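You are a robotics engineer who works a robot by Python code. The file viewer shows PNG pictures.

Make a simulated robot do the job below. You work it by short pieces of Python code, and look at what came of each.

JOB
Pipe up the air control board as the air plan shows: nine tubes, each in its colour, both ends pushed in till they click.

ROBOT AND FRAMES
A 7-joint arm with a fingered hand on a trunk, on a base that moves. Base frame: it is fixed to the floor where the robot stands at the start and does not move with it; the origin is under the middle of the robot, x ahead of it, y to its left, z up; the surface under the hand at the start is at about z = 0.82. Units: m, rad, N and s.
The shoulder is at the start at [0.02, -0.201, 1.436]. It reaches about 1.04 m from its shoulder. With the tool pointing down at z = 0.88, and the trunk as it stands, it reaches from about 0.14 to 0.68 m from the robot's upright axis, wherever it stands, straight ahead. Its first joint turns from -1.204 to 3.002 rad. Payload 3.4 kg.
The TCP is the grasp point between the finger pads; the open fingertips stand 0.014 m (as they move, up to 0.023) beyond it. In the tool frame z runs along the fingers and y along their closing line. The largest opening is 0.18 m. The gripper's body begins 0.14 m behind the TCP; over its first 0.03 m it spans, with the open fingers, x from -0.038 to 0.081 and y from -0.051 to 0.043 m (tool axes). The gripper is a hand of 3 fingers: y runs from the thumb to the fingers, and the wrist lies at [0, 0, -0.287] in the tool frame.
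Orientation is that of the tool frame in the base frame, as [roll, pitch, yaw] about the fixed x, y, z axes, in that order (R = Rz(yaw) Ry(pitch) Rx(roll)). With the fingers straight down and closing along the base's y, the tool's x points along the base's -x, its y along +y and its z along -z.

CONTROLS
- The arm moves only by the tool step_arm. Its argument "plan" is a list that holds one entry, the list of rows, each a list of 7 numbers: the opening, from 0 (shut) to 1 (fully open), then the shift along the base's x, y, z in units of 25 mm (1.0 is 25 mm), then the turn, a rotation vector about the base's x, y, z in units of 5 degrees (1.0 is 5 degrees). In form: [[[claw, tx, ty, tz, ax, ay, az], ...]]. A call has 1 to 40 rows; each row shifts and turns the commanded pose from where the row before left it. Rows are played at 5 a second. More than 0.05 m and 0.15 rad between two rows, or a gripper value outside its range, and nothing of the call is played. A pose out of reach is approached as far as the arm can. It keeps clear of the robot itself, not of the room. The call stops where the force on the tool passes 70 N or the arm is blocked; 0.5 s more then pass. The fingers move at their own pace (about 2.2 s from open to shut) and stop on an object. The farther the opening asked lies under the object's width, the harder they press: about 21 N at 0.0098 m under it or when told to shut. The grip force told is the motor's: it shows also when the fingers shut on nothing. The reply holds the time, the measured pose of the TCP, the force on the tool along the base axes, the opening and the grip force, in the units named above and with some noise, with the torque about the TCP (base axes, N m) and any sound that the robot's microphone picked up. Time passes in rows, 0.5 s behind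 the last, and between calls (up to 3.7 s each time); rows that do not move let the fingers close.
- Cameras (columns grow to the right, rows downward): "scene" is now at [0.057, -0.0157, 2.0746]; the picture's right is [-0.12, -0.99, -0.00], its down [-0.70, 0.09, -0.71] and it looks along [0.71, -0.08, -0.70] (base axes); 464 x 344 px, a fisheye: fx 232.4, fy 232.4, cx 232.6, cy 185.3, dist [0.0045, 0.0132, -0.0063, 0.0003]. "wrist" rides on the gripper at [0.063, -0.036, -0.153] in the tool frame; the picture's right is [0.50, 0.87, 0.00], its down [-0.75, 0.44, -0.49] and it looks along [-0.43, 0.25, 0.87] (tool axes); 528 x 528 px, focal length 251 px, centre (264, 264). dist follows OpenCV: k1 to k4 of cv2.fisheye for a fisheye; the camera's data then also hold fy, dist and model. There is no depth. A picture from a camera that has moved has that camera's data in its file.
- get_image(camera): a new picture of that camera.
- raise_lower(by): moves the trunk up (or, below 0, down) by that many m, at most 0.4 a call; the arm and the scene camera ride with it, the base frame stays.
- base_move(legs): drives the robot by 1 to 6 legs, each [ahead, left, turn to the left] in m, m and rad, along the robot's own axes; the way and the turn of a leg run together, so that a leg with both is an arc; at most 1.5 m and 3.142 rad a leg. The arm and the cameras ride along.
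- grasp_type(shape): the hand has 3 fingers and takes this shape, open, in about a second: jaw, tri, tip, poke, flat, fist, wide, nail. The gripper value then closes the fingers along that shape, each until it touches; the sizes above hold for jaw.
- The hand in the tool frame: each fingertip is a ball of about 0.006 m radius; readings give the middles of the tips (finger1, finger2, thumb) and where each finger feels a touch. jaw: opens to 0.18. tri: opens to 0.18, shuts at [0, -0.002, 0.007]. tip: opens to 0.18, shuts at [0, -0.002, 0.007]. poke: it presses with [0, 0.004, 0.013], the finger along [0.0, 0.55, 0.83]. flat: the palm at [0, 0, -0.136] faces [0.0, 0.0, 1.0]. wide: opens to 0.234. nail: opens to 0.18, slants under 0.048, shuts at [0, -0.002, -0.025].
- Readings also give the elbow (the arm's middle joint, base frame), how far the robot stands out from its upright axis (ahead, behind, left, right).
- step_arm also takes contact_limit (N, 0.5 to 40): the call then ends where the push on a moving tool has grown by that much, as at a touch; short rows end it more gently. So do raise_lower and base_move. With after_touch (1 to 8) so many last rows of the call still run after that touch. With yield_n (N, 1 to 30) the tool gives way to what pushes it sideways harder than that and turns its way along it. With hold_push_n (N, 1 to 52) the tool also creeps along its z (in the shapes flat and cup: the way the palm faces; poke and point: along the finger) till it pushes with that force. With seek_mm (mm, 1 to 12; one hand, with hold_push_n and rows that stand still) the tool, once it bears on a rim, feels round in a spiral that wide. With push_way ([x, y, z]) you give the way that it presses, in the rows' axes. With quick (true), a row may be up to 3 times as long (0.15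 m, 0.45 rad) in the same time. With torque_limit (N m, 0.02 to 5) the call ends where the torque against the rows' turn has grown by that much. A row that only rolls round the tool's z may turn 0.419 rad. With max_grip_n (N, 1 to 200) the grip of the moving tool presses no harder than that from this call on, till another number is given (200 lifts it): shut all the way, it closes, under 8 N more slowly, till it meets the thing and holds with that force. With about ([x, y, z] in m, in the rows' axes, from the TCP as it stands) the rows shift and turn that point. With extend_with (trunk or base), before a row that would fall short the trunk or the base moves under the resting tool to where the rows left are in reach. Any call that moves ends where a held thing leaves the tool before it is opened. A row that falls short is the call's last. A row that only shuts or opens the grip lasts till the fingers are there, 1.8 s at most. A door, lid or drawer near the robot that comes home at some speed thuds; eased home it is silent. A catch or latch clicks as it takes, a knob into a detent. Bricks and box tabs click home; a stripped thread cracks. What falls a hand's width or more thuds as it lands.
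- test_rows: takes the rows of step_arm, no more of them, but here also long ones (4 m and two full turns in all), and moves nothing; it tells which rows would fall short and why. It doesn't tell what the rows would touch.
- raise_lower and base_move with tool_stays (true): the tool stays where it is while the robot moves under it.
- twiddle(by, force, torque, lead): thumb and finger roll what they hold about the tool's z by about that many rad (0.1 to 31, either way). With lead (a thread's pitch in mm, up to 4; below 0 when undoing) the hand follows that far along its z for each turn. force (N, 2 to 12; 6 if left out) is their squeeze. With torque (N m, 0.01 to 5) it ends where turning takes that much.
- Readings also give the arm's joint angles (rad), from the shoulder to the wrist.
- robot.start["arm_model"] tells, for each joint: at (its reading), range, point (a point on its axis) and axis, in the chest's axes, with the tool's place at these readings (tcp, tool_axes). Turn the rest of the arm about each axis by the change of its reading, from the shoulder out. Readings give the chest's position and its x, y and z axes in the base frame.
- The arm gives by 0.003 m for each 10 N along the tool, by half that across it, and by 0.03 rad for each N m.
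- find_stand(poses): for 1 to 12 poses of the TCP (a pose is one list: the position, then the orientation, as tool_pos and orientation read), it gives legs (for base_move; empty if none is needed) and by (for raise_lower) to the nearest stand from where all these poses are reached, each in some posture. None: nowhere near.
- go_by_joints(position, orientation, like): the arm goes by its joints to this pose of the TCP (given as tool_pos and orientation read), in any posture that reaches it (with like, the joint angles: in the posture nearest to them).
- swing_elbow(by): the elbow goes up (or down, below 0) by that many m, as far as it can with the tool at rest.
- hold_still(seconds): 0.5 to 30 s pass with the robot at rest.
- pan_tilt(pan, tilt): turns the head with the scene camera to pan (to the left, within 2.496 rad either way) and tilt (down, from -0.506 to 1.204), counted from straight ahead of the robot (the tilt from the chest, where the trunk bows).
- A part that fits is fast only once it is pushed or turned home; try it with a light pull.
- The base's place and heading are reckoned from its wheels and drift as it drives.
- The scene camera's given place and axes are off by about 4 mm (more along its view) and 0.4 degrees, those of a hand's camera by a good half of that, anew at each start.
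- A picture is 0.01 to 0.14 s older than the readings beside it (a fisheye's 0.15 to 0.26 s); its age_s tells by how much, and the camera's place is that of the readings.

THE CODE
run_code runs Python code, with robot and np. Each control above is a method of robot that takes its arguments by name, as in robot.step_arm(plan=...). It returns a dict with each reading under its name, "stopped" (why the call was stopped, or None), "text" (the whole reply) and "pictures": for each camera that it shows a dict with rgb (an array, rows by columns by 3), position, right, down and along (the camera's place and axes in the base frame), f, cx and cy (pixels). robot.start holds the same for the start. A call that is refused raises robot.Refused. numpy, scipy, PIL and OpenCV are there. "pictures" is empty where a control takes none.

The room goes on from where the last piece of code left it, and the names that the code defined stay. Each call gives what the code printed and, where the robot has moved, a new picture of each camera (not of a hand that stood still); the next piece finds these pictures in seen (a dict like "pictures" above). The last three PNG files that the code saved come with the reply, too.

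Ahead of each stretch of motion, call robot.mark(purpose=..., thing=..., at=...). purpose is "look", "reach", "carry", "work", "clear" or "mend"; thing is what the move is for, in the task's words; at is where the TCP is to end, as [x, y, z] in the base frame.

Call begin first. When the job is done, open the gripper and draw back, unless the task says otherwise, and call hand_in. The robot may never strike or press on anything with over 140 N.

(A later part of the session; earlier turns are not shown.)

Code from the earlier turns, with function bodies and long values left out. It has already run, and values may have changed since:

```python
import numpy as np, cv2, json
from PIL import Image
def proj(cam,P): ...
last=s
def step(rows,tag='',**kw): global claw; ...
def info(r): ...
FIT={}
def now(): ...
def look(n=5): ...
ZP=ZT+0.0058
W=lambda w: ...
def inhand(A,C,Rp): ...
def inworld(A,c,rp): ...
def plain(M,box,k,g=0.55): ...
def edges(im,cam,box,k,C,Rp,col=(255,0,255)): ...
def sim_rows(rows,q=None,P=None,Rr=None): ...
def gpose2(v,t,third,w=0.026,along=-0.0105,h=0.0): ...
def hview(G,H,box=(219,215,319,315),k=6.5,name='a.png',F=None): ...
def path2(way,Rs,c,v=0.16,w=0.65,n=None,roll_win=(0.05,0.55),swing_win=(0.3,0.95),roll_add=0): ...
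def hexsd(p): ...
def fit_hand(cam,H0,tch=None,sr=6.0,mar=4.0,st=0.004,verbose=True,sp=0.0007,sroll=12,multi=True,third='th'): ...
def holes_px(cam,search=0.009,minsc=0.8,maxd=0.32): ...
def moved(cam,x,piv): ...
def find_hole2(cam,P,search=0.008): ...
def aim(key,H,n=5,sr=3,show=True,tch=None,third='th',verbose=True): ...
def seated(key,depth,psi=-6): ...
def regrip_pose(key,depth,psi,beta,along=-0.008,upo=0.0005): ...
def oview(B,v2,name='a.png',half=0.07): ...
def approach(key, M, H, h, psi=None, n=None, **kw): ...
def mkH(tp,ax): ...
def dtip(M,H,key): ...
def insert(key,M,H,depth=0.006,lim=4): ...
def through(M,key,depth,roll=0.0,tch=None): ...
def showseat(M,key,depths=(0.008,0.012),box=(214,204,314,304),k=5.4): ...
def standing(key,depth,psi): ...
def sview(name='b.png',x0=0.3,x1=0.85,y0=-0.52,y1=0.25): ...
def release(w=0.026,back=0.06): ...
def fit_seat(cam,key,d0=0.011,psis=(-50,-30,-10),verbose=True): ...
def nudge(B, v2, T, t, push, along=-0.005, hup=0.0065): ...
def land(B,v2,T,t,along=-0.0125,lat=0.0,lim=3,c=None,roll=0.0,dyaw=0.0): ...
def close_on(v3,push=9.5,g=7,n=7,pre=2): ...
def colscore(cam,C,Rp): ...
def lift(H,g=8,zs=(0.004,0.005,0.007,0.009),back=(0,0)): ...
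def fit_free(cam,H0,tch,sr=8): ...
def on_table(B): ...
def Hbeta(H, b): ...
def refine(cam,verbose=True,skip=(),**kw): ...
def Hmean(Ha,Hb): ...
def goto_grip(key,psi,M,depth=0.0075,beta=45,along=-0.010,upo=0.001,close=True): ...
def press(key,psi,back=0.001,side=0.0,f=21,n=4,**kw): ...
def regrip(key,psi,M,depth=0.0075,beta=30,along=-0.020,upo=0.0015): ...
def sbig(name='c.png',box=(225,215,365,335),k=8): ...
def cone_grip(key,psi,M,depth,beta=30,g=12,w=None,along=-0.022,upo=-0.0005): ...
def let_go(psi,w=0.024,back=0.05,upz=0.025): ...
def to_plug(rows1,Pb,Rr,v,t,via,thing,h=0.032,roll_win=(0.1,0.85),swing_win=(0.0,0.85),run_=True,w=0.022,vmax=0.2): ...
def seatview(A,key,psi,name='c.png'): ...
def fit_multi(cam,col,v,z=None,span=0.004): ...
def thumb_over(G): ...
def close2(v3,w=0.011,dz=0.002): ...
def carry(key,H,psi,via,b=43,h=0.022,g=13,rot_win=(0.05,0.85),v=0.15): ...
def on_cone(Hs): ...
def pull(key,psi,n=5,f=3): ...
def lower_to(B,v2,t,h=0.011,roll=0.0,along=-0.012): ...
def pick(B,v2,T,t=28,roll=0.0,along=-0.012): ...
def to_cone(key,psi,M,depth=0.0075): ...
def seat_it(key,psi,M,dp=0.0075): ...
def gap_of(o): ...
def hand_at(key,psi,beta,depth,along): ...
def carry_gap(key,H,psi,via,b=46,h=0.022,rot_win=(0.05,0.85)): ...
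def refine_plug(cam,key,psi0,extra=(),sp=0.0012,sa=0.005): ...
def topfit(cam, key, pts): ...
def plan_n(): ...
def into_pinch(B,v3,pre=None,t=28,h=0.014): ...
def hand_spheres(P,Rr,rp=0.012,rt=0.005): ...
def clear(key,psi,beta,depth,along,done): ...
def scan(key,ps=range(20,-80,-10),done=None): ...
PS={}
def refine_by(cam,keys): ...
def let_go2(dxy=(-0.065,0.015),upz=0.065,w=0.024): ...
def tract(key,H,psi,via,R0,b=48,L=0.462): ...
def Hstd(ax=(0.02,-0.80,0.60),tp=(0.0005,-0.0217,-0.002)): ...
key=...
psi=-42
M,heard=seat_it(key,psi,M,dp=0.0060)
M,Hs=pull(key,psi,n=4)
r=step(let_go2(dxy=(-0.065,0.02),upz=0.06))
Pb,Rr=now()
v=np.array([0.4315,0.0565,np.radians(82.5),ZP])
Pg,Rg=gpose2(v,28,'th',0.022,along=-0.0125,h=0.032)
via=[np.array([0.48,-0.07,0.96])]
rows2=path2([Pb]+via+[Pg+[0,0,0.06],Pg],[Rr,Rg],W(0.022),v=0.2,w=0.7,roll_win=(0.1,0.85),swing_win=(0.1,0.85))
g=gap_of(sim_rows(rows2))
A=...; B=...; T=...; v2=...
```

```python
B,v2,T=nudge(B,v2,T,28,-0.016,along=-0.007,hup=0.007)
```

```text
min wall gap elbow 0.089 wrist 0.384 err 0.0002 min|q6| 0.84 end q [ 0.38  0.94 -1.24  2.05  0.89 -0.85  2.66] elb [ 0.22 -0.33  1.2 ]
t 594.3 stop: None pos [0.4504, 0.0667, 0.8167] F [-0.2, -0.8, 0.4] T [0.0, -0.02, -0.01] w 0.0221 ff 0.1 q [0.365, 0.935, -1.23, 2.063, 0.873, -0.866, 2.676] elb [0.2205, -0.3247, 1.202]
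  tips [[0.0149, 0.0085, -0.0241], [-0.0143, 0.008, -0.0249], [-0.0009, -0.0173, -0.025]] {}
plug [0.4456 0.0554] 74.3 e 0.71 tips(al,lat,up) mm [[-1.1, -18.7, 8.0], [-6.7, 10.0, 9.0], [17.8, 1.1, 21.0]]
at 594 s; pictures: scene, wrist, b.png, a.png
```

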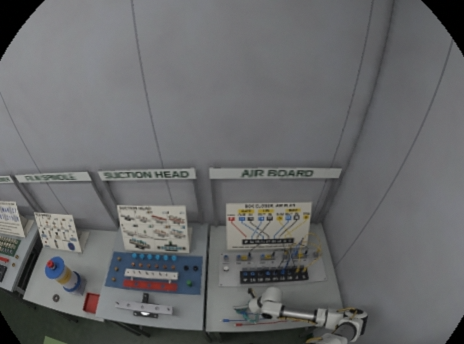

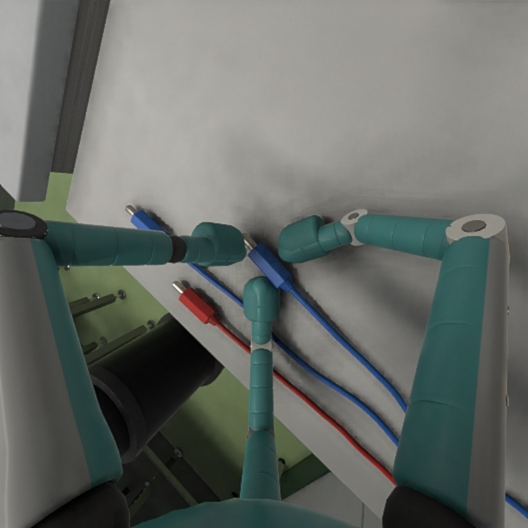

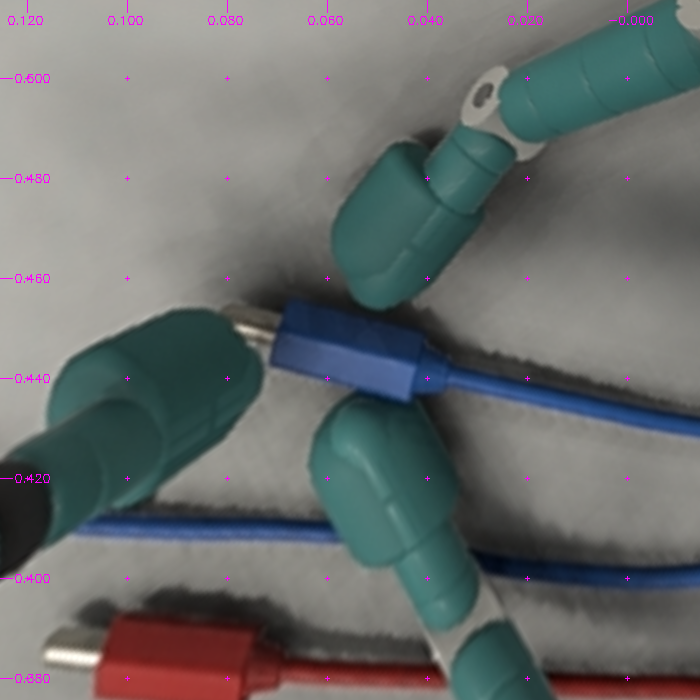

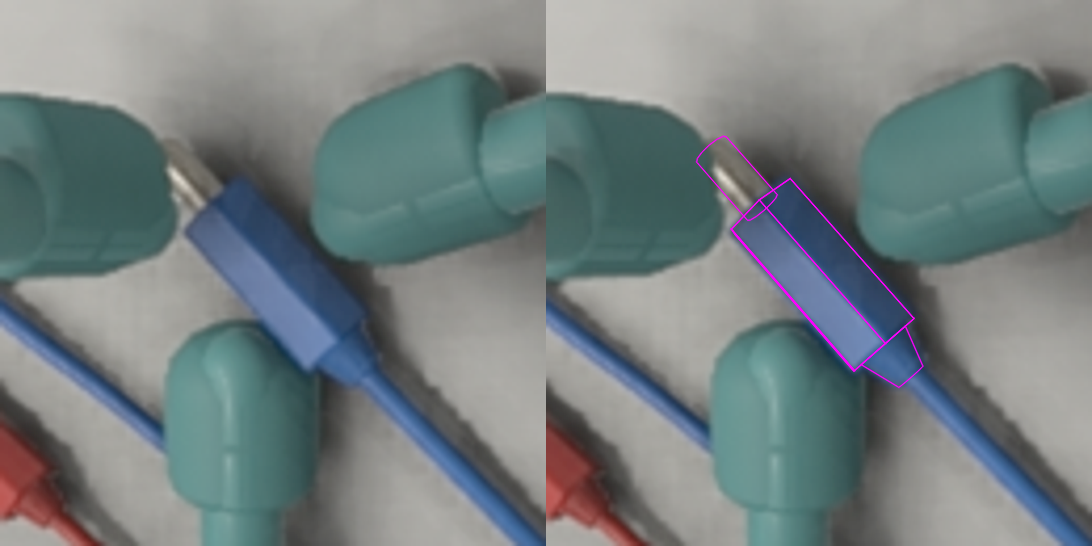

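```python
G,H,v4,T4=pick(B,v2,T,28)
```

```text
t 596.6 stop: stopped in row 9: the force on the tool changed by as much as was asked; the commanded pose now lies on the row's line, as far along as the tool got pos [0.4477, 0.0592, 0.811] F [-0.8, 0.4, 0.5] T [-0.05, 0.04, 0.01] w 0.0226 ff 0.0 q [0.154, 0.909, -1.052, 2.086, 0.705, -0.878, 2.841] elb [0.175, -0.3198, 1.1829]
  tips [[0.0155, 0.0089, -0.0245], [-0.0143, 0.008, -0.0249], [-0.0009, -0.0173, -0.025]] {'stopped in row 9': "the force on the tool changed by as much as was asked; the commanded pose now lies on the row's line, as far along as the tool got"}
plug [0.4452 0.0551] 74.8 e 0.70 tips(al,lat,up) mm [[-13.6, -16.3, 2.9], [-12.8, 13.5, 3.7], [9.4, -0.1, 15.6]]
plug [0.4452 0.0551] 74.7 e 0.70 tips(al,lat,up) mm [[-13.6, -16.3, 2.9], [-12.8, 13.5, 3.7], [9.4, -0.0, 15.6]]
t 597.8 stop: None pos [0.4476, 0.0593, 0.8103] F [0.5, 0.0, 5.9] T [-0.04, 0.06, 0.05] w 0.0138 ff 7.2 q [0.129, 0.895, -1.019, 2.08, 0.707, -0.888, 2.819] elb [0.1702, -0.3153, 1.1764]
  tips [[0.0107, 0.0043, -0.0249], [-0.0119, 0.0051, -0.0256], [-0.0003, -0.0094, -0.0282]] {'mean force': [-0.41, -0.67, 6.25], 'touch': [[0.006, 0.0058, -0.0209], [-0.0062, 0.0072, -0.0213], [0.0008, -0.009, -0.0205]]}
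  tips [[-8.1, -12.2, 5.2], [-9.1, 10.4, 5.4], [2.4, -1.3, 14.5]] touch [[-7.5, -7.5, 0.9], [-8.9, 4.7, 0.6], [5.7, -2.4, 7.6]]
thumb touch above fingers mm [6.6 6.9]
at 598 s; pictures: scene, wrist, a.png
```

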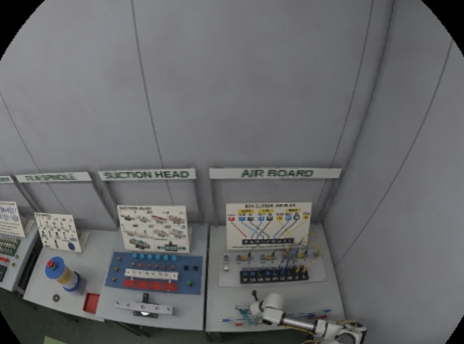

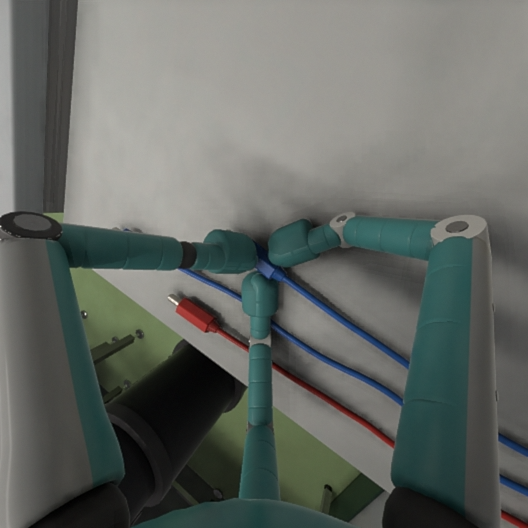

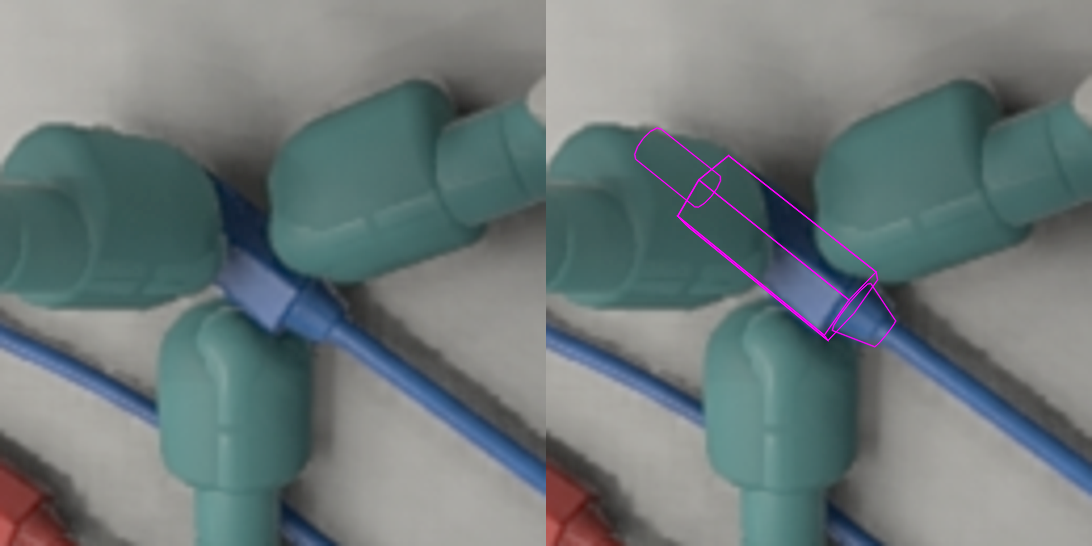

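```python
key='LO'; robot.mark(purpose='carry',thing='blue plug to LID OUT',at=(FIT[key]+[0,0,0.02]).tolist())
G,H=lift(H,g=9,zs=(0.004,0.007,0.010,0.013,0.014),back=(0.008,-0.008))
H=fit_hand(G,Hstd(),sr=3,multi=False); hview(G,H,box=(204,200,334,330),k=4.2,name='b.png')
scan('LO',range(-20,-75,-5)); via=[np.array([0.49,0.05,0.98]),np.array([0.64,0.02,0.97]),np.array([0.73,-0.07,0.94])]; print(carry_gap(key,H,-45,via)); tract(key,H,-45,via,(0.366,-0.40))
```

```text
t 599.3 stop: None pos [0.4553, 0.0531, 0.8551] F [0.8, 0.2, -0.6] T [-0.03, -0.03, 0.02] w 0.0102 ff 8.2 q [0.157, 0.956, -0.979, 2.189, 0.763, -0.958, 2.848] elb [0.1774, -0.3331, 1.1936]
  tips [[0.0105, 0.0045, -0.0256], [-0.01, 0.0036, -0.0255], [0.0001, -0.0075, -0.0281]] {'touch': [[0.0062, 0.0049, -0.0195], [-0.0061, 0.006, -0.0201], [-0.0009, -0.0055, -0.0206]]}
shift [ 1.7 -1.1  0.1] rot [ 2.9 12.3  0.6] e 0.63 axis [-0.019 -0.762  0.648] beta 49.6 tip [ -1.  -21.6   0.9] touch [[-7.7, -6.6, -1.3], [-8.7, 5.7, -2.2], [-0.3, 0.7, 5.9]]
shift [ 1.7  0.5 -0.8] rot [3.1 3.1 2. ] e 0.63 axis [-0.016 -0.767  0.642] beta 50.1 tip [ -0.9 -21.8   0.8] touch [[-7.7, -6.7, -1.2], [-8.7, 5.6, -2.1], [-0.3, 0.7, 5.9]]
-20  -7.2 1B/th    tube -10.9 1B/th    |   5.7 1B/th    tube   1.4 1B/th   
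-25  -1.9 1B/th    tube  -1.6 1B/th    |   8.9 1B/th    tube   5.6 1B/th   
-30   6.0 1B/th    tube   8.3 1B/th    |  14.8 1B/th    tube   9.6 LI/f2   
-35  12.4 1A/th    tube  18.3 1B/th    |  18.5 LI/f2    tube  12.5 LI/f2   
-40  13.1 1A/th    tube  22.3 LI/f2    |  21.0 LI/f2    tube  15.8 LI/f2   
-45  16.4 1A/th    tube  25.3 GI/f1    |  23.9 LI/f2    tube  19.3 LI/f2   
-50  21.7 1A/th    tube  27.1 GI/f1    |  27.0 LI/f2    tube  23.1 LI/f2   
-55  28.5 1A/th    tube  28.9 GI/f1    |  30.2 LI/f2    tube  26.9 LI/f2   
-60  31.0 GI/th    tube  31.2 GI/f1    |  32.2 LI/f2    tube  30.7 LI/f2   
-65  25.1 GI/th    tube  32.2 GI/th    |  27.8 GI/th    tube  32.4 GI/th   
-70  19.3 GI/th    tube  26.3 GI/th    |  21.4 GI/th    tube  26.1 GI/th   
min wall gap elbow 0.091 wrist 0.377 err 0.0002 min|q6| 0.97 end q [ 0.9   0.6  -1.61  1.5   0.21 -1.4   2.03] elb [ 0.38 -0.23  1.23]
0.09112305815815842
[[0.47, 0.052, 0.888], [0.505, 0.044, 0.924], [0.558, 0.026, 0.947], [0.618, -0.002, 0.956], [0.676, -0.035, 0.957], [0.726, -0.071, 0.953], [0.762, -0.103, 0.939], [0.771, -0.112, 0.906]]
free plug -> [ 0.43  -0.289] edge gap 0.135 yaw -151
at 599 s; pictures: scene, wrist, a.png, b.png
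```

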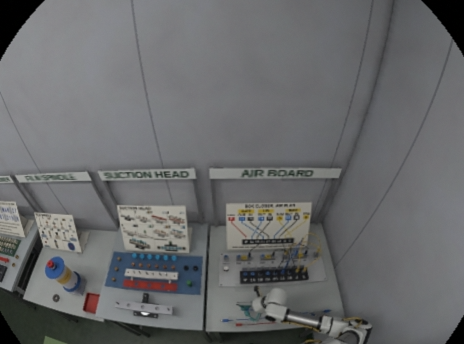

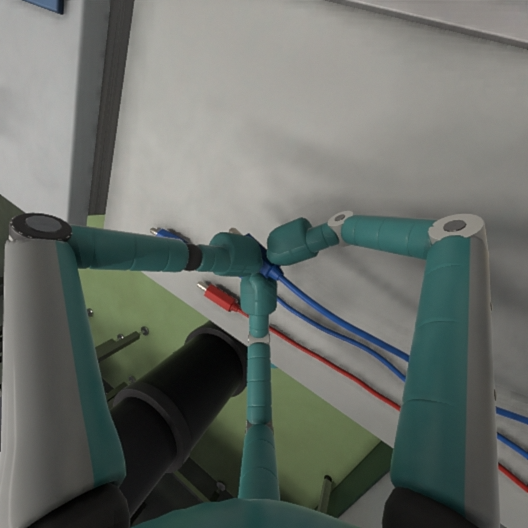

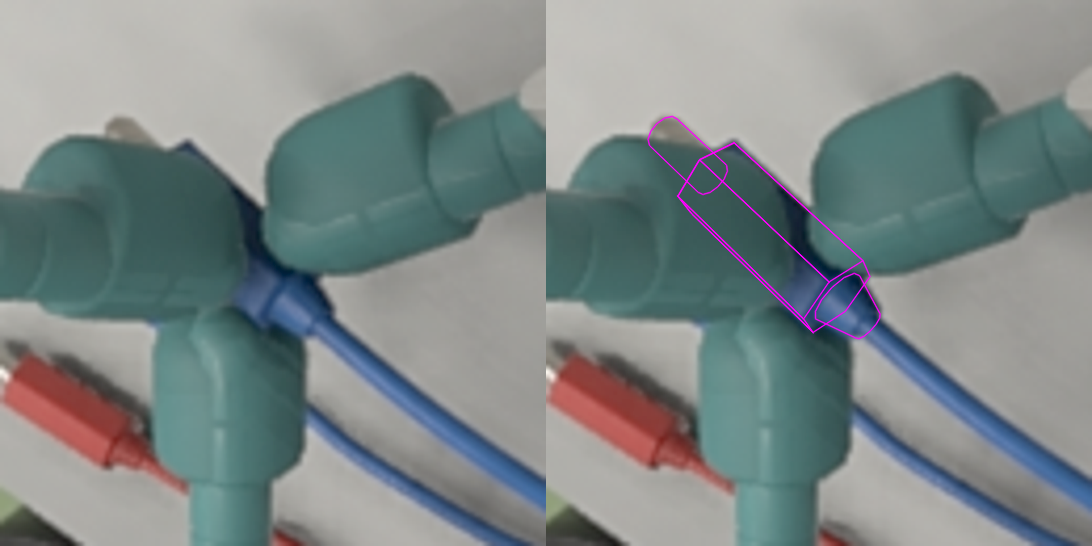

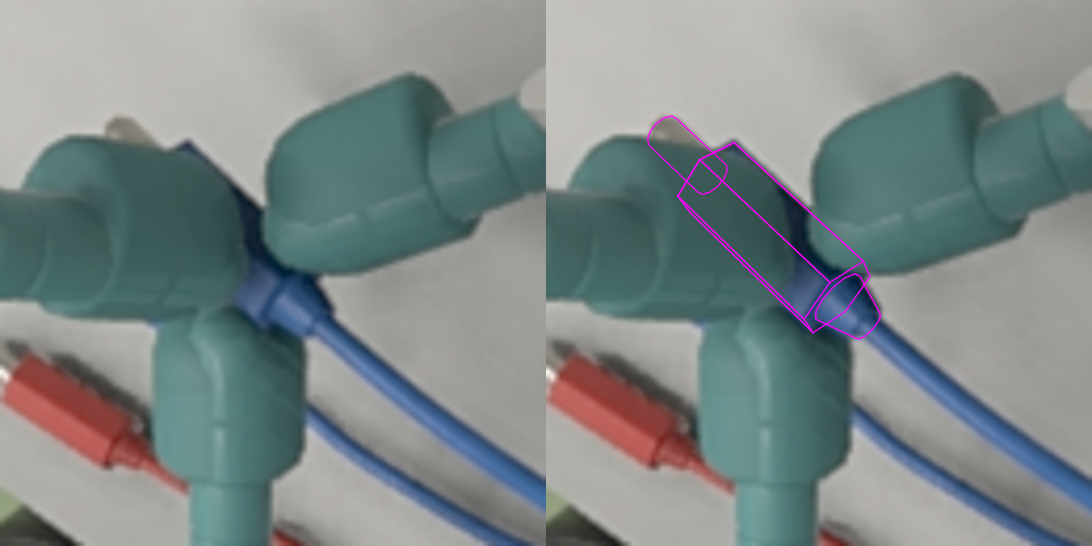

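```python
psi=-48; via=[np.array([0.50,0.02,0.98]),np.array([0.64,0.02,0.97]),np.array([0.73,-0.065,0.94])]
M,H=carry(key,H,psi,via,b=47)
```

```text
24 [ 0.77  -0.112  0.906]
min wall gap elbow 0.090 wrist 0.375 err 0.0002 min|q6| 0.96 end q [ 0.91  0.57 -1.62  1.47  0.22 -1.44  2.07] elb [ 0.39 -0.22  1.22]
every row is in reach
t 604.5 stop: None pos [0.7702, -0.1121, 0.9054] F [0.8, 0.7, 0.2] T [0.03, -0.03, 0.03] w 0.0071 ff 8.5 q [0.897, 0.581, -1.611, 1.491, 0.197, -1.447, 2.065] elb [0.3851, -0.2171, 1.2222]
  tips [[0.011, 0.0042, -0.0236], [-0.0107, 0.0047, -0.0242], [-0.0003, -0.0053, -0.0282]] {'touch': [[0.006, 0.0052, -0.0192], [-0.0068, 0.0054, -0.0194], [-0.0019, -0.0048, -0.021]]}
refine [-0.4 -0.1 -0. ] [-0.02  0.09 -0.04] {'LO': [-0.0, 0.0]}
shift [ 1.  -0.1 -0.7] rot [ 7.4  2.6 -1.2] e 0.53 axis [ 0.    -0.698  0.716] beta 44.3 tip [ -0.5 -20.1   4.2] touch [[-8.5, -6.7, -0.5], [-8.8, 5.9, -2.8], [-2.8, 2.6, 6.3]]
tip-F mm [ 3.  -1.  20.2] axis tilt deg [ 2.8 -1.2]
at 605 s; pictures: scene, wrist, a.png
```

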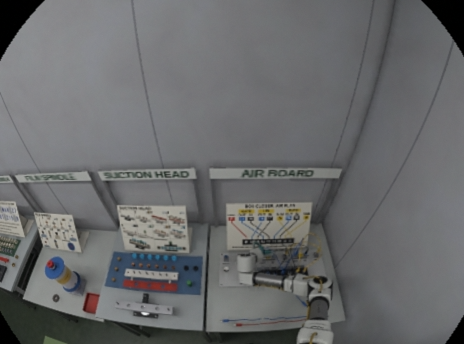

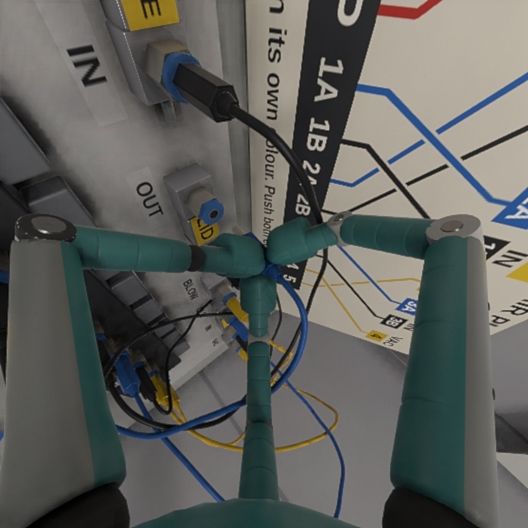

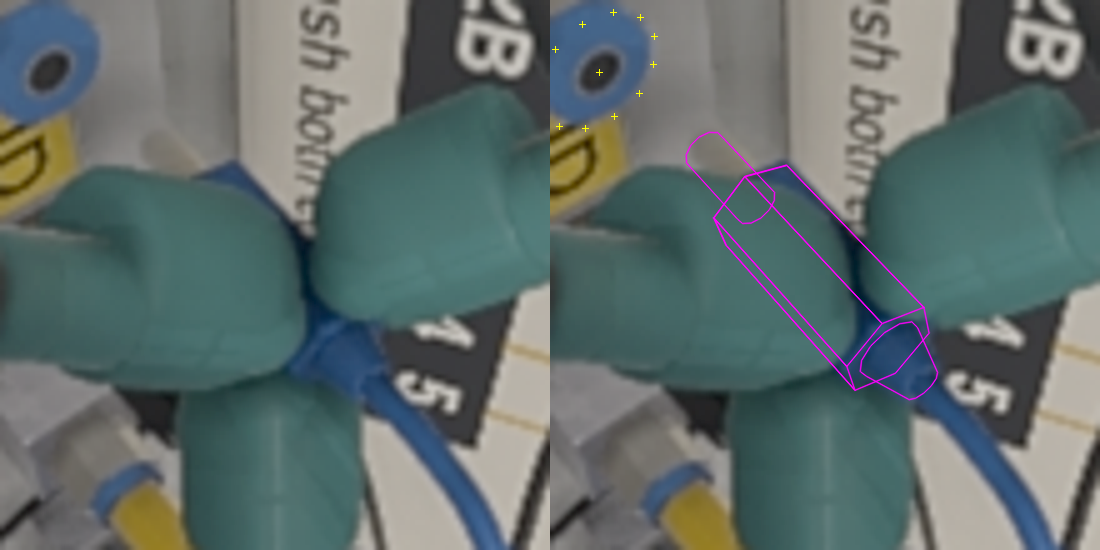

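```python
H1=fit_hand(M,Hstd((0.035,-0.755,0.655),(0.0003,-0.0198,0.0023)),sr=1.5,multi=False); hview(M,H1,box=(204,200,314,310),k=5,F=FIT[key],name='b.png'); dtip(M,H1,key)
H=H1; r=approach(key,M,H,0.004); H_=H; M,H,F,d=aim(key,H,sr=1.5); d_=dtip(M,H_,key)
```

```text
shift [ 1.1 -0.2  1.2] rot [11.9 -0.1 -0.4] e 0.54 axis [ 0.042 -0.755  0.655] beta 49.1 tip [  0.7 -21.4   2.1] touch [[-7.9, -6.9, 0.1], [-8.7, 5.6, -2.5], [-1.8, 2.8, 6.1]]
tip-F mm [ 2.   1.6 20.7] tilt [1.1 3.9]
t 605.9 stop: None pos [0.77, -0.1142, 0.888] F [-0.6, 0.0, -0.5] T [0.0, 0.02, 0.0] w 0.0072 ff 9.1 q [0.897, 0.529, -1.66, 1.41, 0.19, -1.466, 2.059] elb [0.3874, -0.2009, 1.2138]
  tips [[0.011, 0.0042, -0.0236], [-0.0107, 0.0047, -0.0242], [-0.0003, -0.0053, -0.0282]] {'touch': [[0.006, 0.0046, -0.0181], [-0.0067, 0.0043, -0.0202], [-0.0017, -0.0035, -0.021]]}
refine [0. 0. 0.] [0. 0. 0.] {}
shift [ 1.3 -0.1 -1. ] rot [4.5 3.9 0.9] e 0.61 axis [ 0.01  -0.713  0.701] beta 45.5 tip [ -0.3 -20.6   4.9] touch [[-8.1, -6.7, 0.7], [-9.5, 6.0, -1.3], [-4.5, 2.9, 5.9]]
tip-F mm [ 1.2 -2.8  3. ] axis tilt deg [ 1.2 -4.1]
tip-F mm [ 0.  -0.2  4.2] tilt [-0.1 -0.3]
at 606 s; pictures: scene, wrist, b.png, a.png
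```

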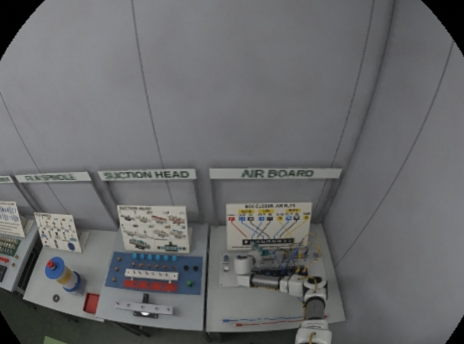

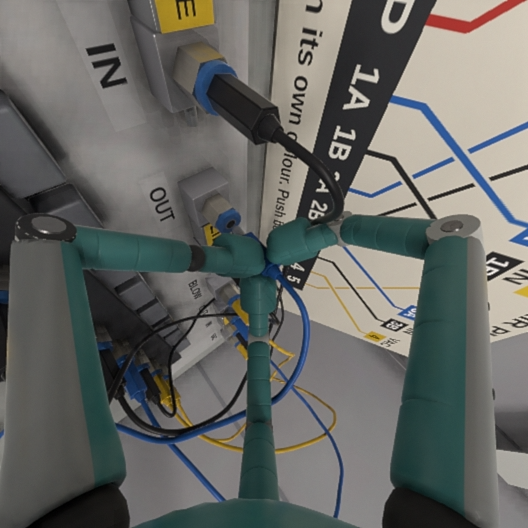

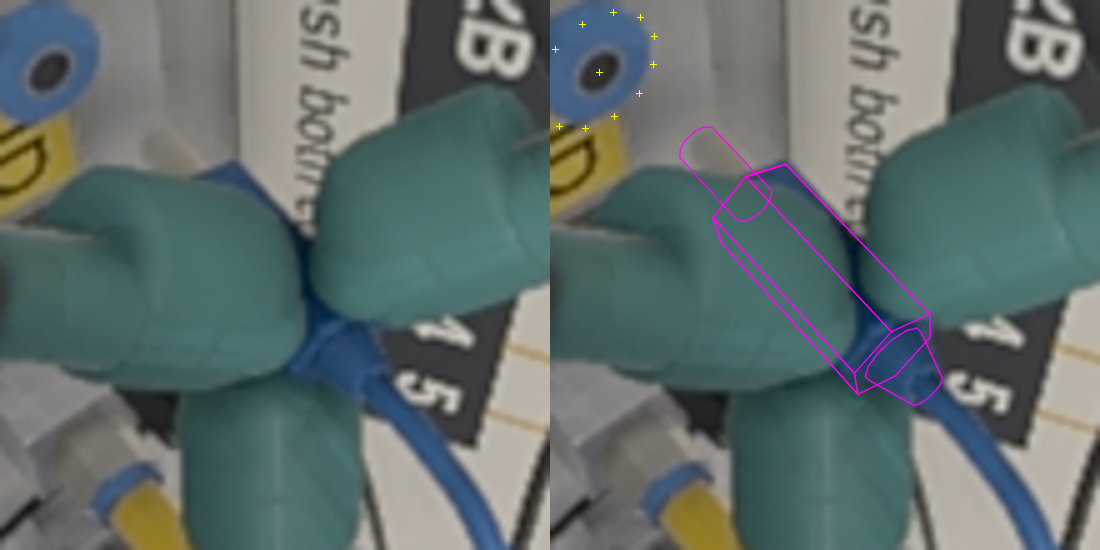

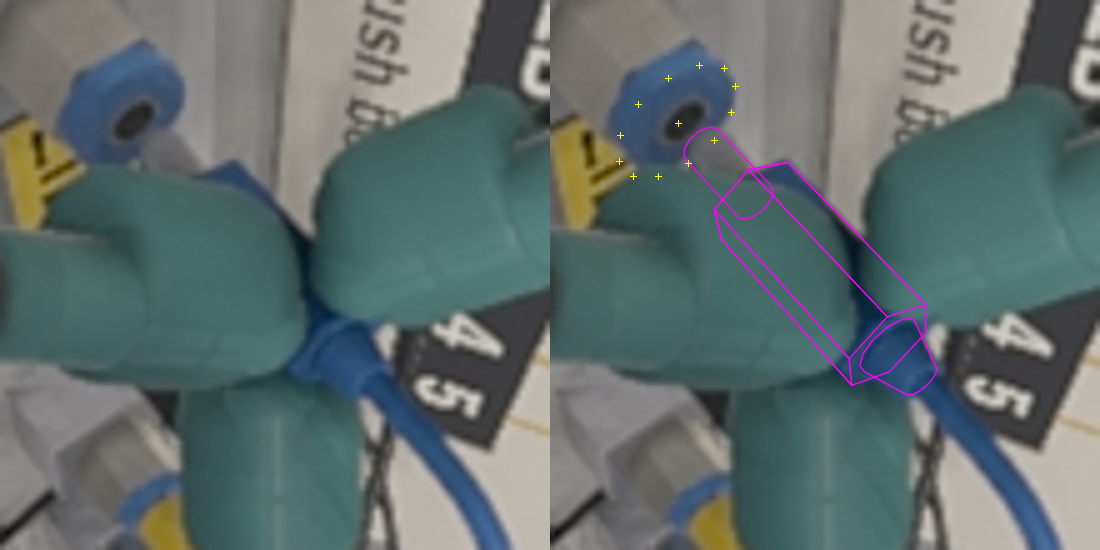

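```python
M=look(14); M1=refine(M,minsc=0.45)
uvh=np.array([204+134.5/5,200+120/5]); M,ps=refine_plug(M,'GI',-39,extra=[(FIT['LO'],uvh,0.3)]); print(proj(M,FIT['LO'])-uvh)
Ha=fit_hand(M,Hstd((0.035,-0.755,0.655),(0.0003,-0.0198,0.0023)),sr=1.5,multi=False); Hb=fit_hand(M,H,sr=4,multi=False)
for h_ in (H_,H,Ha,Hb): dtip(M,h_,key)
bx=(222,214,292,290); k=7.5
Image.fromarray(np.hstack([plain(M,bx,k,0.5),edges(plain(M,bx,k,0.5),M,bx,k,*inworld(M,*Ha))])).save('a.png')
Image.fromarray(np.hstack([plain(M,bx,k,0.5),edges(plain(M,bx,k,0.5),M,bx,k,*inworld(M,*Hb))])).save('b.png')
```

```text
refine [0. 0. 0.] [0. 0. 0.] {}
refine_plug [-0.   1.1 -0.3] [-0.27  0.12 -0.6 ] psi -49
[-0.14622602  0.4749276 ]
shift [ 2.3 -0.   0.2] rot [14.2  3.9  1. ] e 0.64 axis [ 0.01  -0.711  0.703] beta 45.3 tip [ -0.2 -20.5   4.9] touch [[-8.0, -6.7, 0.4], [-9.4, 6.0, -1.1], [-4.4, 2.7, 6.0]]
shift [-0.1 -0.  -0. ] rot [-2.8  2.5  0.5] e 0.59 axis [-0.01  -0.685  0.729] beta 43.2 tip [ -0.8 -19.8   5.6] touch [[-8.1, -6.6, 0.1], [-9.3, 6.1, -1.4], [-4.6, 2.7, 5.9]]
tip-F mm [-0.6 -0.   4. ] tilt [-0.2 -0.5]
tip-F mm [ 0.5 -2.6  2.8] tilt [ 1.  -4.3]
tip-F mm [ 0.6 -2.6  2.9] tilt [ 1.1 -4.5]
tip-F mm [ 0.9 -3.7  3. ] tilt [ 1.8 -6.8]
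at 606 s; pictures: a.png, b.png
```

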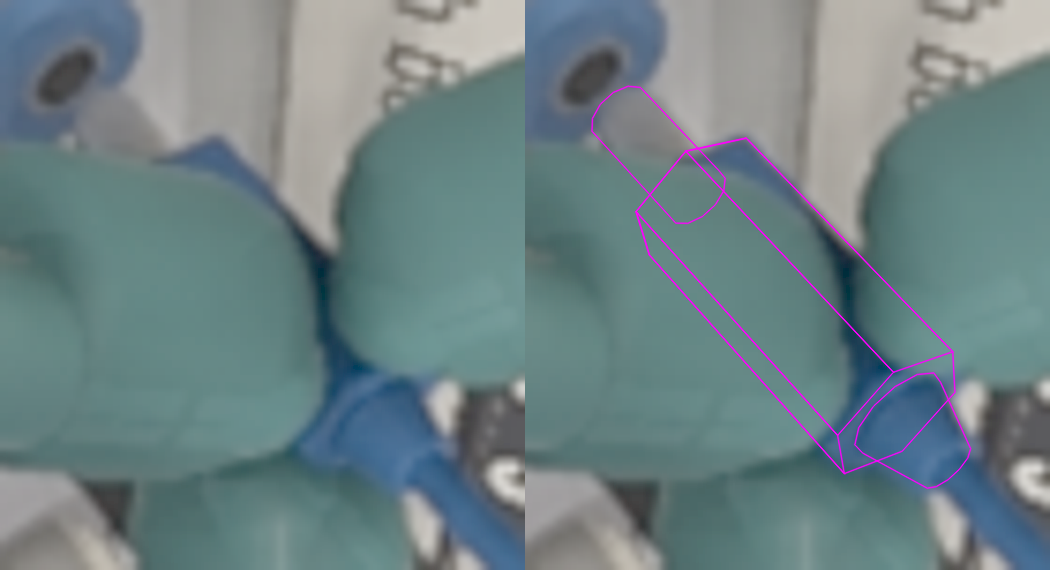

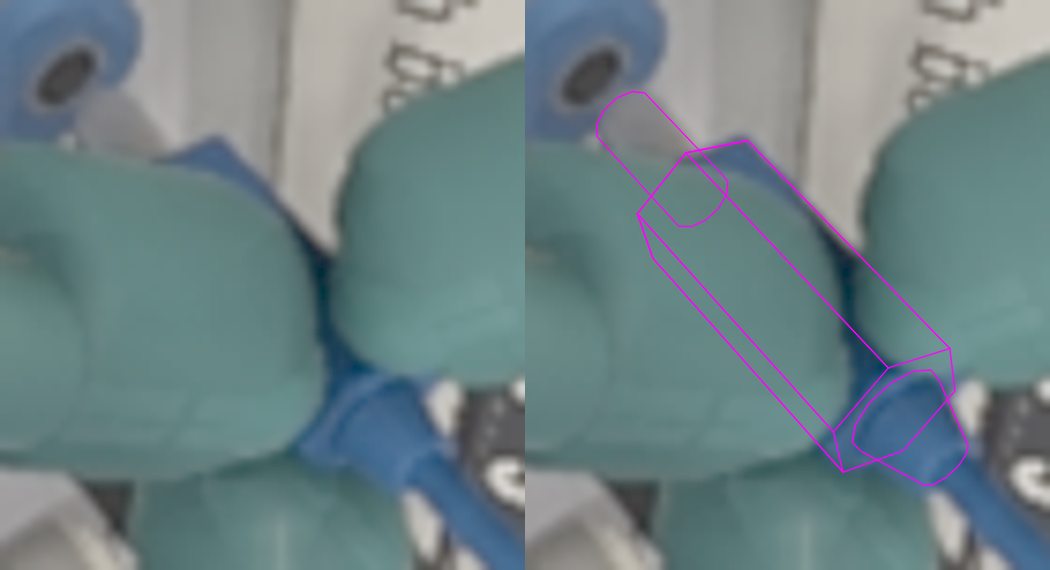

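```python
H=Hmean(Ha,Hmean(Ha,Hb)); r=approach(key,M,H,0.0028)
M=look(8); Image.fromarray(np.hstack([plain(M,(214,204,284,280),k,0.5),edges(plain(M,(214,204,284,280),k,0.5),M,(214,204,284,280),k,*inworld(M,*H))])).save('a.png')
M1=refine(M,minsc=0.45); dtip(M1,H,key); print(proj(M,FIT[key]), (proj(M,FIT[key])-[214,204])*k)
```

```text
t 606.8 stop: None pos [0.7686, -0.1139, 0.8893] F [0.4, 0.3, 0.3] T [-0.01, -0.01, -0.03] w 0.0072 ff 9.2 q [0.897, 0.567, -1.616, 1.452, 0.241, -1.417, 2.046] elb [0.386, -0.2158, 1.2213]
  tips [[0.011, 0.0042, -0.0236], [-0.0107, 0.0047, -0.0242], [-0.0003, -0.0053, -0.0282]] {'touch': [[0.0063, 0.0054, -0.0192], [-0.0064, 0.0051, -0.0205], [-0.0012, -0.0043, -0.021]]}
refine [0. 0. 0.] [0. 0. 0.] {}
tip-F mm [ 0.6 -1.2  3.3] tilt [0.1 0.3]
[231.00660343 225.61191555] [127.54952576 162.08936664]
at 607 s; pictures: scene, wrist, a.png
```

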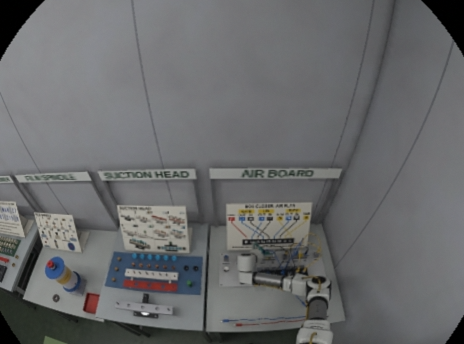

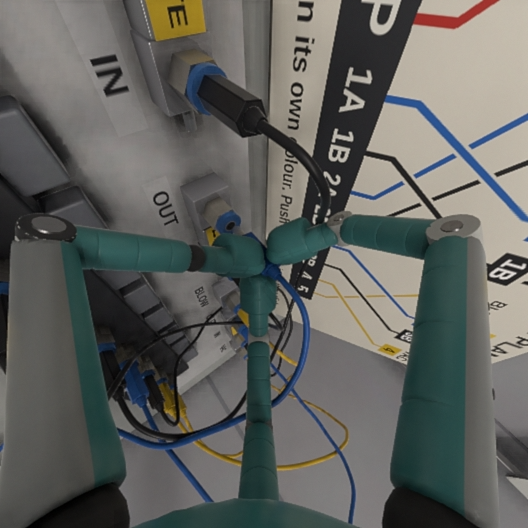

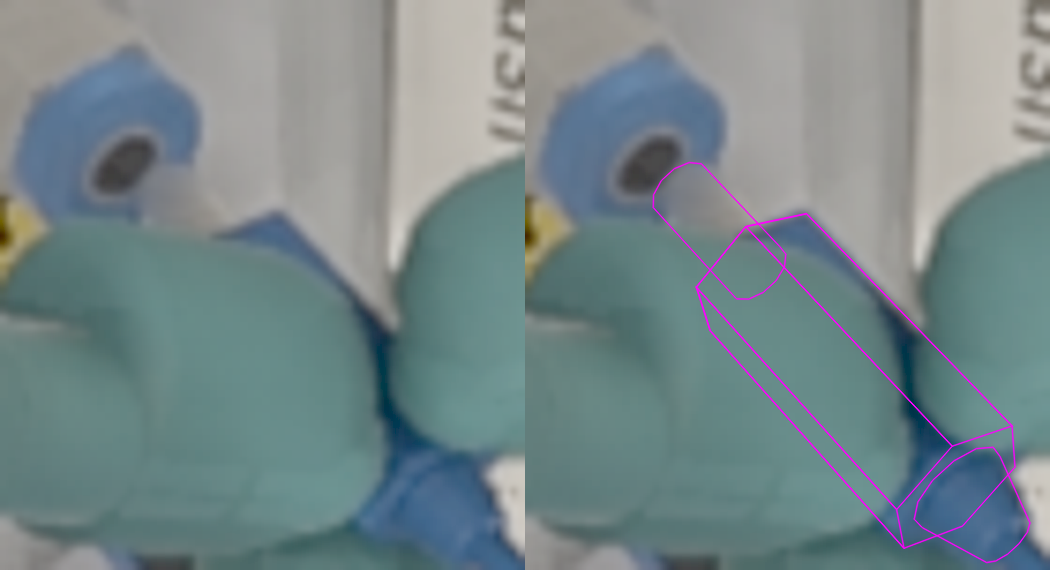

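```python
M,ps=refine_plug(M,'GI',-49,extra=[(FIT['LO'],np.array([214+123.5/7.5,204+165/7.5]),0.3)])
M,d=insert(key,M,H,depth=0.0115,lim=8.5)
```

```text
refine_plug [ 0.8  2.  -0. ] [-0.44 -0.02 -0.48] psi -49
tip-F mm [ 1.  -0.2  3.6] tilt [ 0.2 -0.2]
t 609.1 stop: None pos [0.7668, -0.113, 0.8762] F [-0.4, 0.4, 3.5] T [0.02, -0.01, -0.02] w 0.0063 ff 12.8 q [0.878, 0.553, -1.618, 1.417, 0.225, -1.393, 2.054] elb [0.3837, -0.2101, 1.2155]
  tips [[0.011, 0.0053, -0.0241], [-0.0107, 0.0047, -0.0242], [0.0003, -0.0023, -0.029]] {'touch': [[0.0064, 0.0063, -0.0196], [-0.0062, 0.0063, -0.0191], [-0.0011, -0.0007, -0.0232]]}
refine [0. 0. 0.] [0. 0. 0.] {}
tip-F mm [-1. -1. -9.] tilt [0.3 0.1]
at 609 s; pictures: scene, wrist, a.png
```

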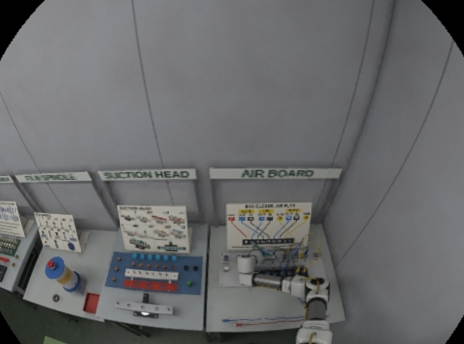

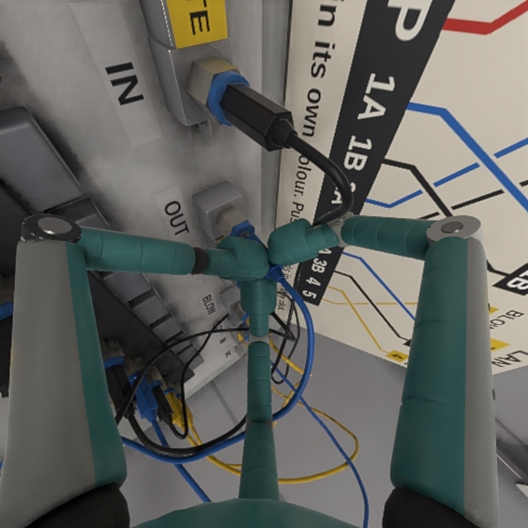

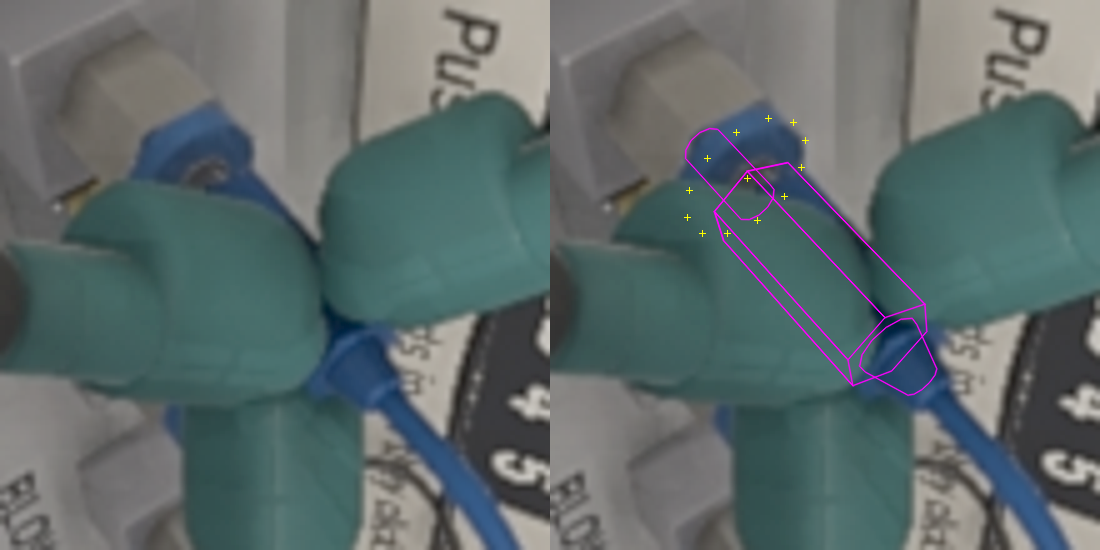

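```python
M,dp=to_cone(key,psi,M)
PS['GI']=-49; M=refine_by(M,['GI']); dp,pz=fit_seat(M,key,0.0075,psis=(psi-20,psi,psi+20)); Hs=inhand(M,*seated(key,0.0075,psi)); hview(M,Hs,box=(204,200,314,310),k=5,F=FIT[key],name='b.png')
print(np.round(1000*(np.array(last['fingertips'])-Hs[0])@Hs[1],1).tolist())
```

```text
min wall gap elbow 0.231 wrist 0.474 err 0.0000 min|q6| 1.36 end q [ 0.94  0.58 -1.5   1.41  0.55 -1.36  1.88] elb [ 0.39 -0.22  1.24]
t 610.7 stop: None pos [0.7653, -0.1091, 0.8825] F [0.0, 0.3, 0.6] T [0.0, 0.01, -0.02] w 0.0178 ff 0.1 q [0.942, 0.585, -1.511, 1.44, 0.548, -1.372, 1.909] elb [0.3951, -0.2158, 1.2363]
  tips [[0.0129, 0.0077, -0.0257], [-0.0129, 0.0083, -0.0251], [0.0004, -0.0153, -0.0238]] {}
refine [-0.4  0.   0.3] [-0.01  0.13 -0.04] {'2A': [-0.0, 0.0]}
tips in plug frame [[-22.9, -12.6, -0.7], [-22.8, 13.2, -1.5], [-9.9, -0.1, 18.3]]
  touches in plug frame []
left [ 0.5 -0.   0.9]
LO depth 5.5 mm psi -50 tilt [-1.9 -2.3] e 0.54
refine_by [ 1.4  0.4 -0.7] [-0.01  0.01 -0.05] [-47.]
LO depth 7.3 mm psi -51 tilt [0.2 0.2] e 0.53
[[-22.2, -13.8, -1.4], [-22.1, 12.0, -2.2], [-9.2, -1.3, 17.7]]
at 611 s; pictures: scene, wrist, a.png, b.png
```

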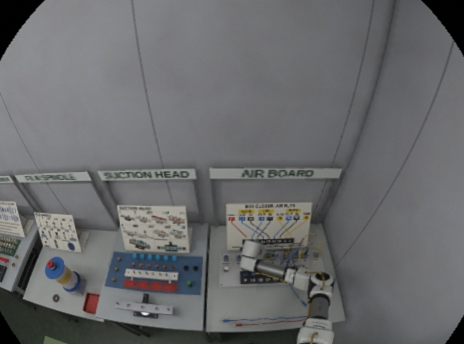

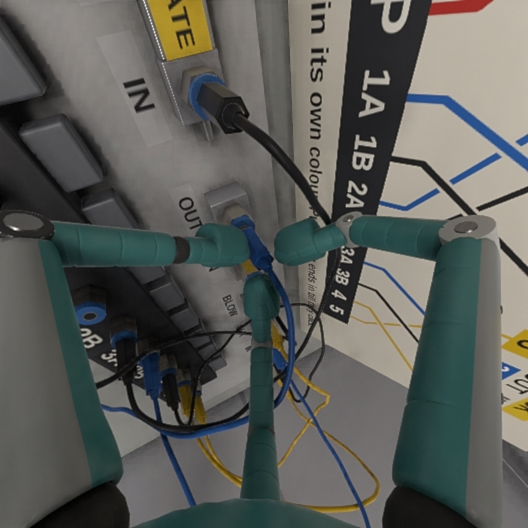

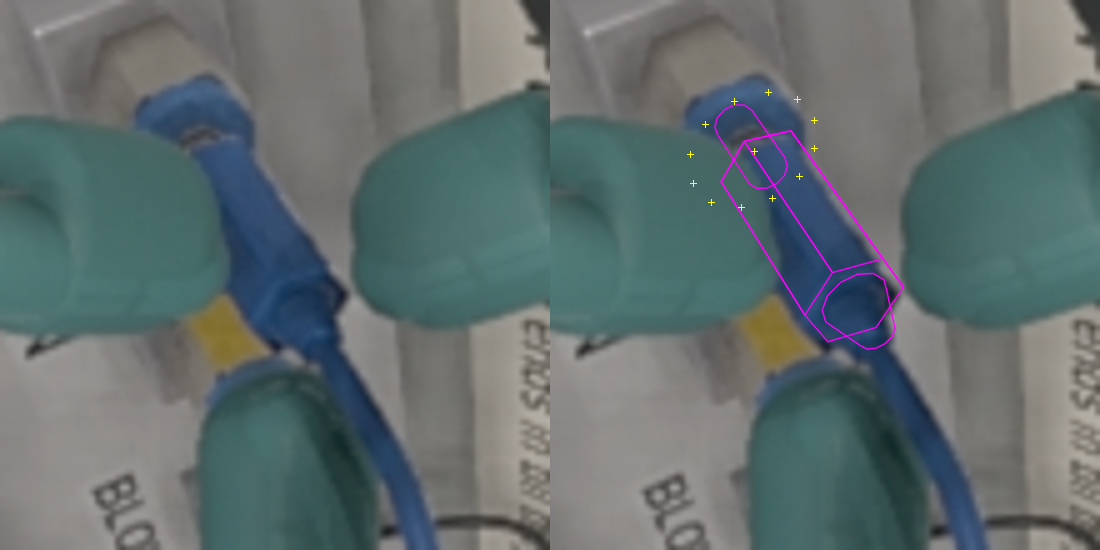

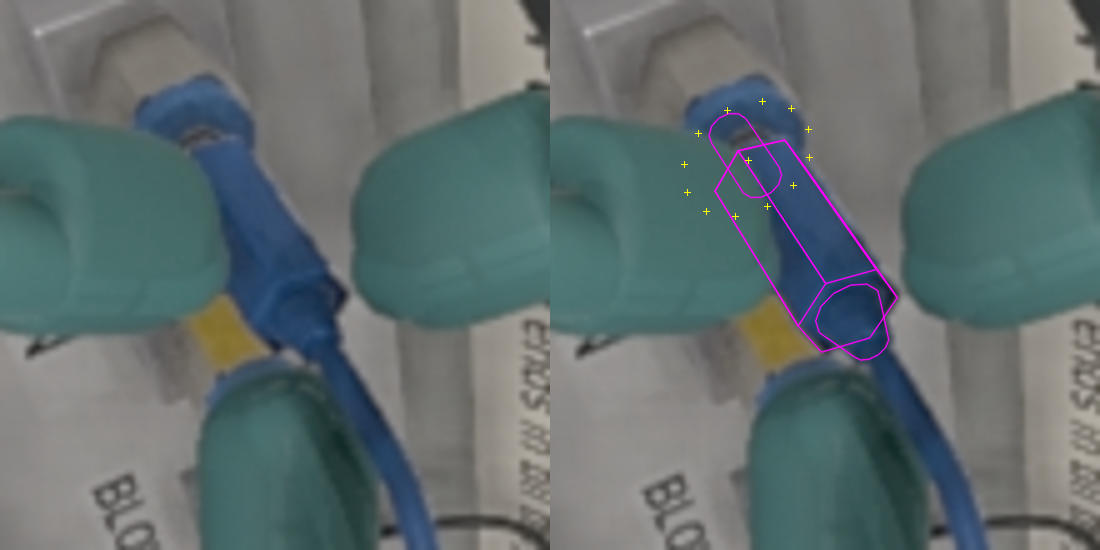

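```python
M=moved(M,np.array([-0.0007,0,0.0003,0,0,0]),M['tool'][0]); M,heard=seat_it(key,psi,M,dp=0.0068); print(heard)
```

```text
t 612.5 stop: None pos [0.7649, -0.1087, 0.885] F [-0.4, 0.1, 1.5] T [-0.01, 0.01, 0.0] w 0.0009 ff 9.6 q [0.942, 0.585, -1.508, 1.442, 0.55, -1.374, 1.908] elb [0.3939, -0.2212, 1.2359]
  tips [[0.0072, 0.0032, -0.0236], [-0.0081, 0.0038, -0.0235], [0.0004, -0.003, -0.0274]] {'mean force': [-0.39, -0.18, 1.1], 'touch': [[0.0014, 0.0039, -0.0196], [-0.0034, 0.0052, -0.0185], [0.0006, -0.0014, -0.0215]]}
refine [0. 0. 0.] [0. 0. 0.] {}
tips in plug frame [[-20.4, -7.8, 2.7], [-20.6, 7.5, 2.1], [-20.6, -1.0, 10.0]]
  touches in plug frame [[-17.3, -2.0, 0.1], [-17.0, 2.8, -1.6], [-16.3, -1.2, 5.6]]
finger sep 15.3 along -20.5 ok True
pair lateral -0.1 up 2.4
t 613.9 stop: None pos [0.7666, -0.1107, 0.8779] F [-1.1, 0.4, 17.7] T [0.07, 0.04, 0.01] w 0.0016 ff 12.2 q [0.93, 0.572, -1.508, 1.407, 0.536, -1.349, 1.904] elb [0.3921, -0.2154, 1.2349]
  tips [[0.0072, 0.0048, -0.0249], [-0.0096, 0.0052, -0.0245], [0.0, -0.0009, -0.0284]] {'mean force': [-0.58, -0.47, 13.28], 'touch': [[0.0026, 0.0057, -0.0199], [-0.0029, 0.0068, -0.02], [-0.0005, 0.0004, -0.0235]], 'heard': 'snap'}
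side force along heading -0.0, across -0.7
refine [0. 0. 0.] [0. 0. 0.] {}
tips in plug frame [[-20.3, -7.7, 0.8], [-20.1, 9.1, 0.3], [-20.5, -0.5, 7.5]]
  touches in plug frame [[-16.4, -3.1, -2.5], [-17.1, 2.4, -3.4], [-16.9, 0.0, 3.9]]
snap
at 614 s; pictures: scene, wrist, a.png
```

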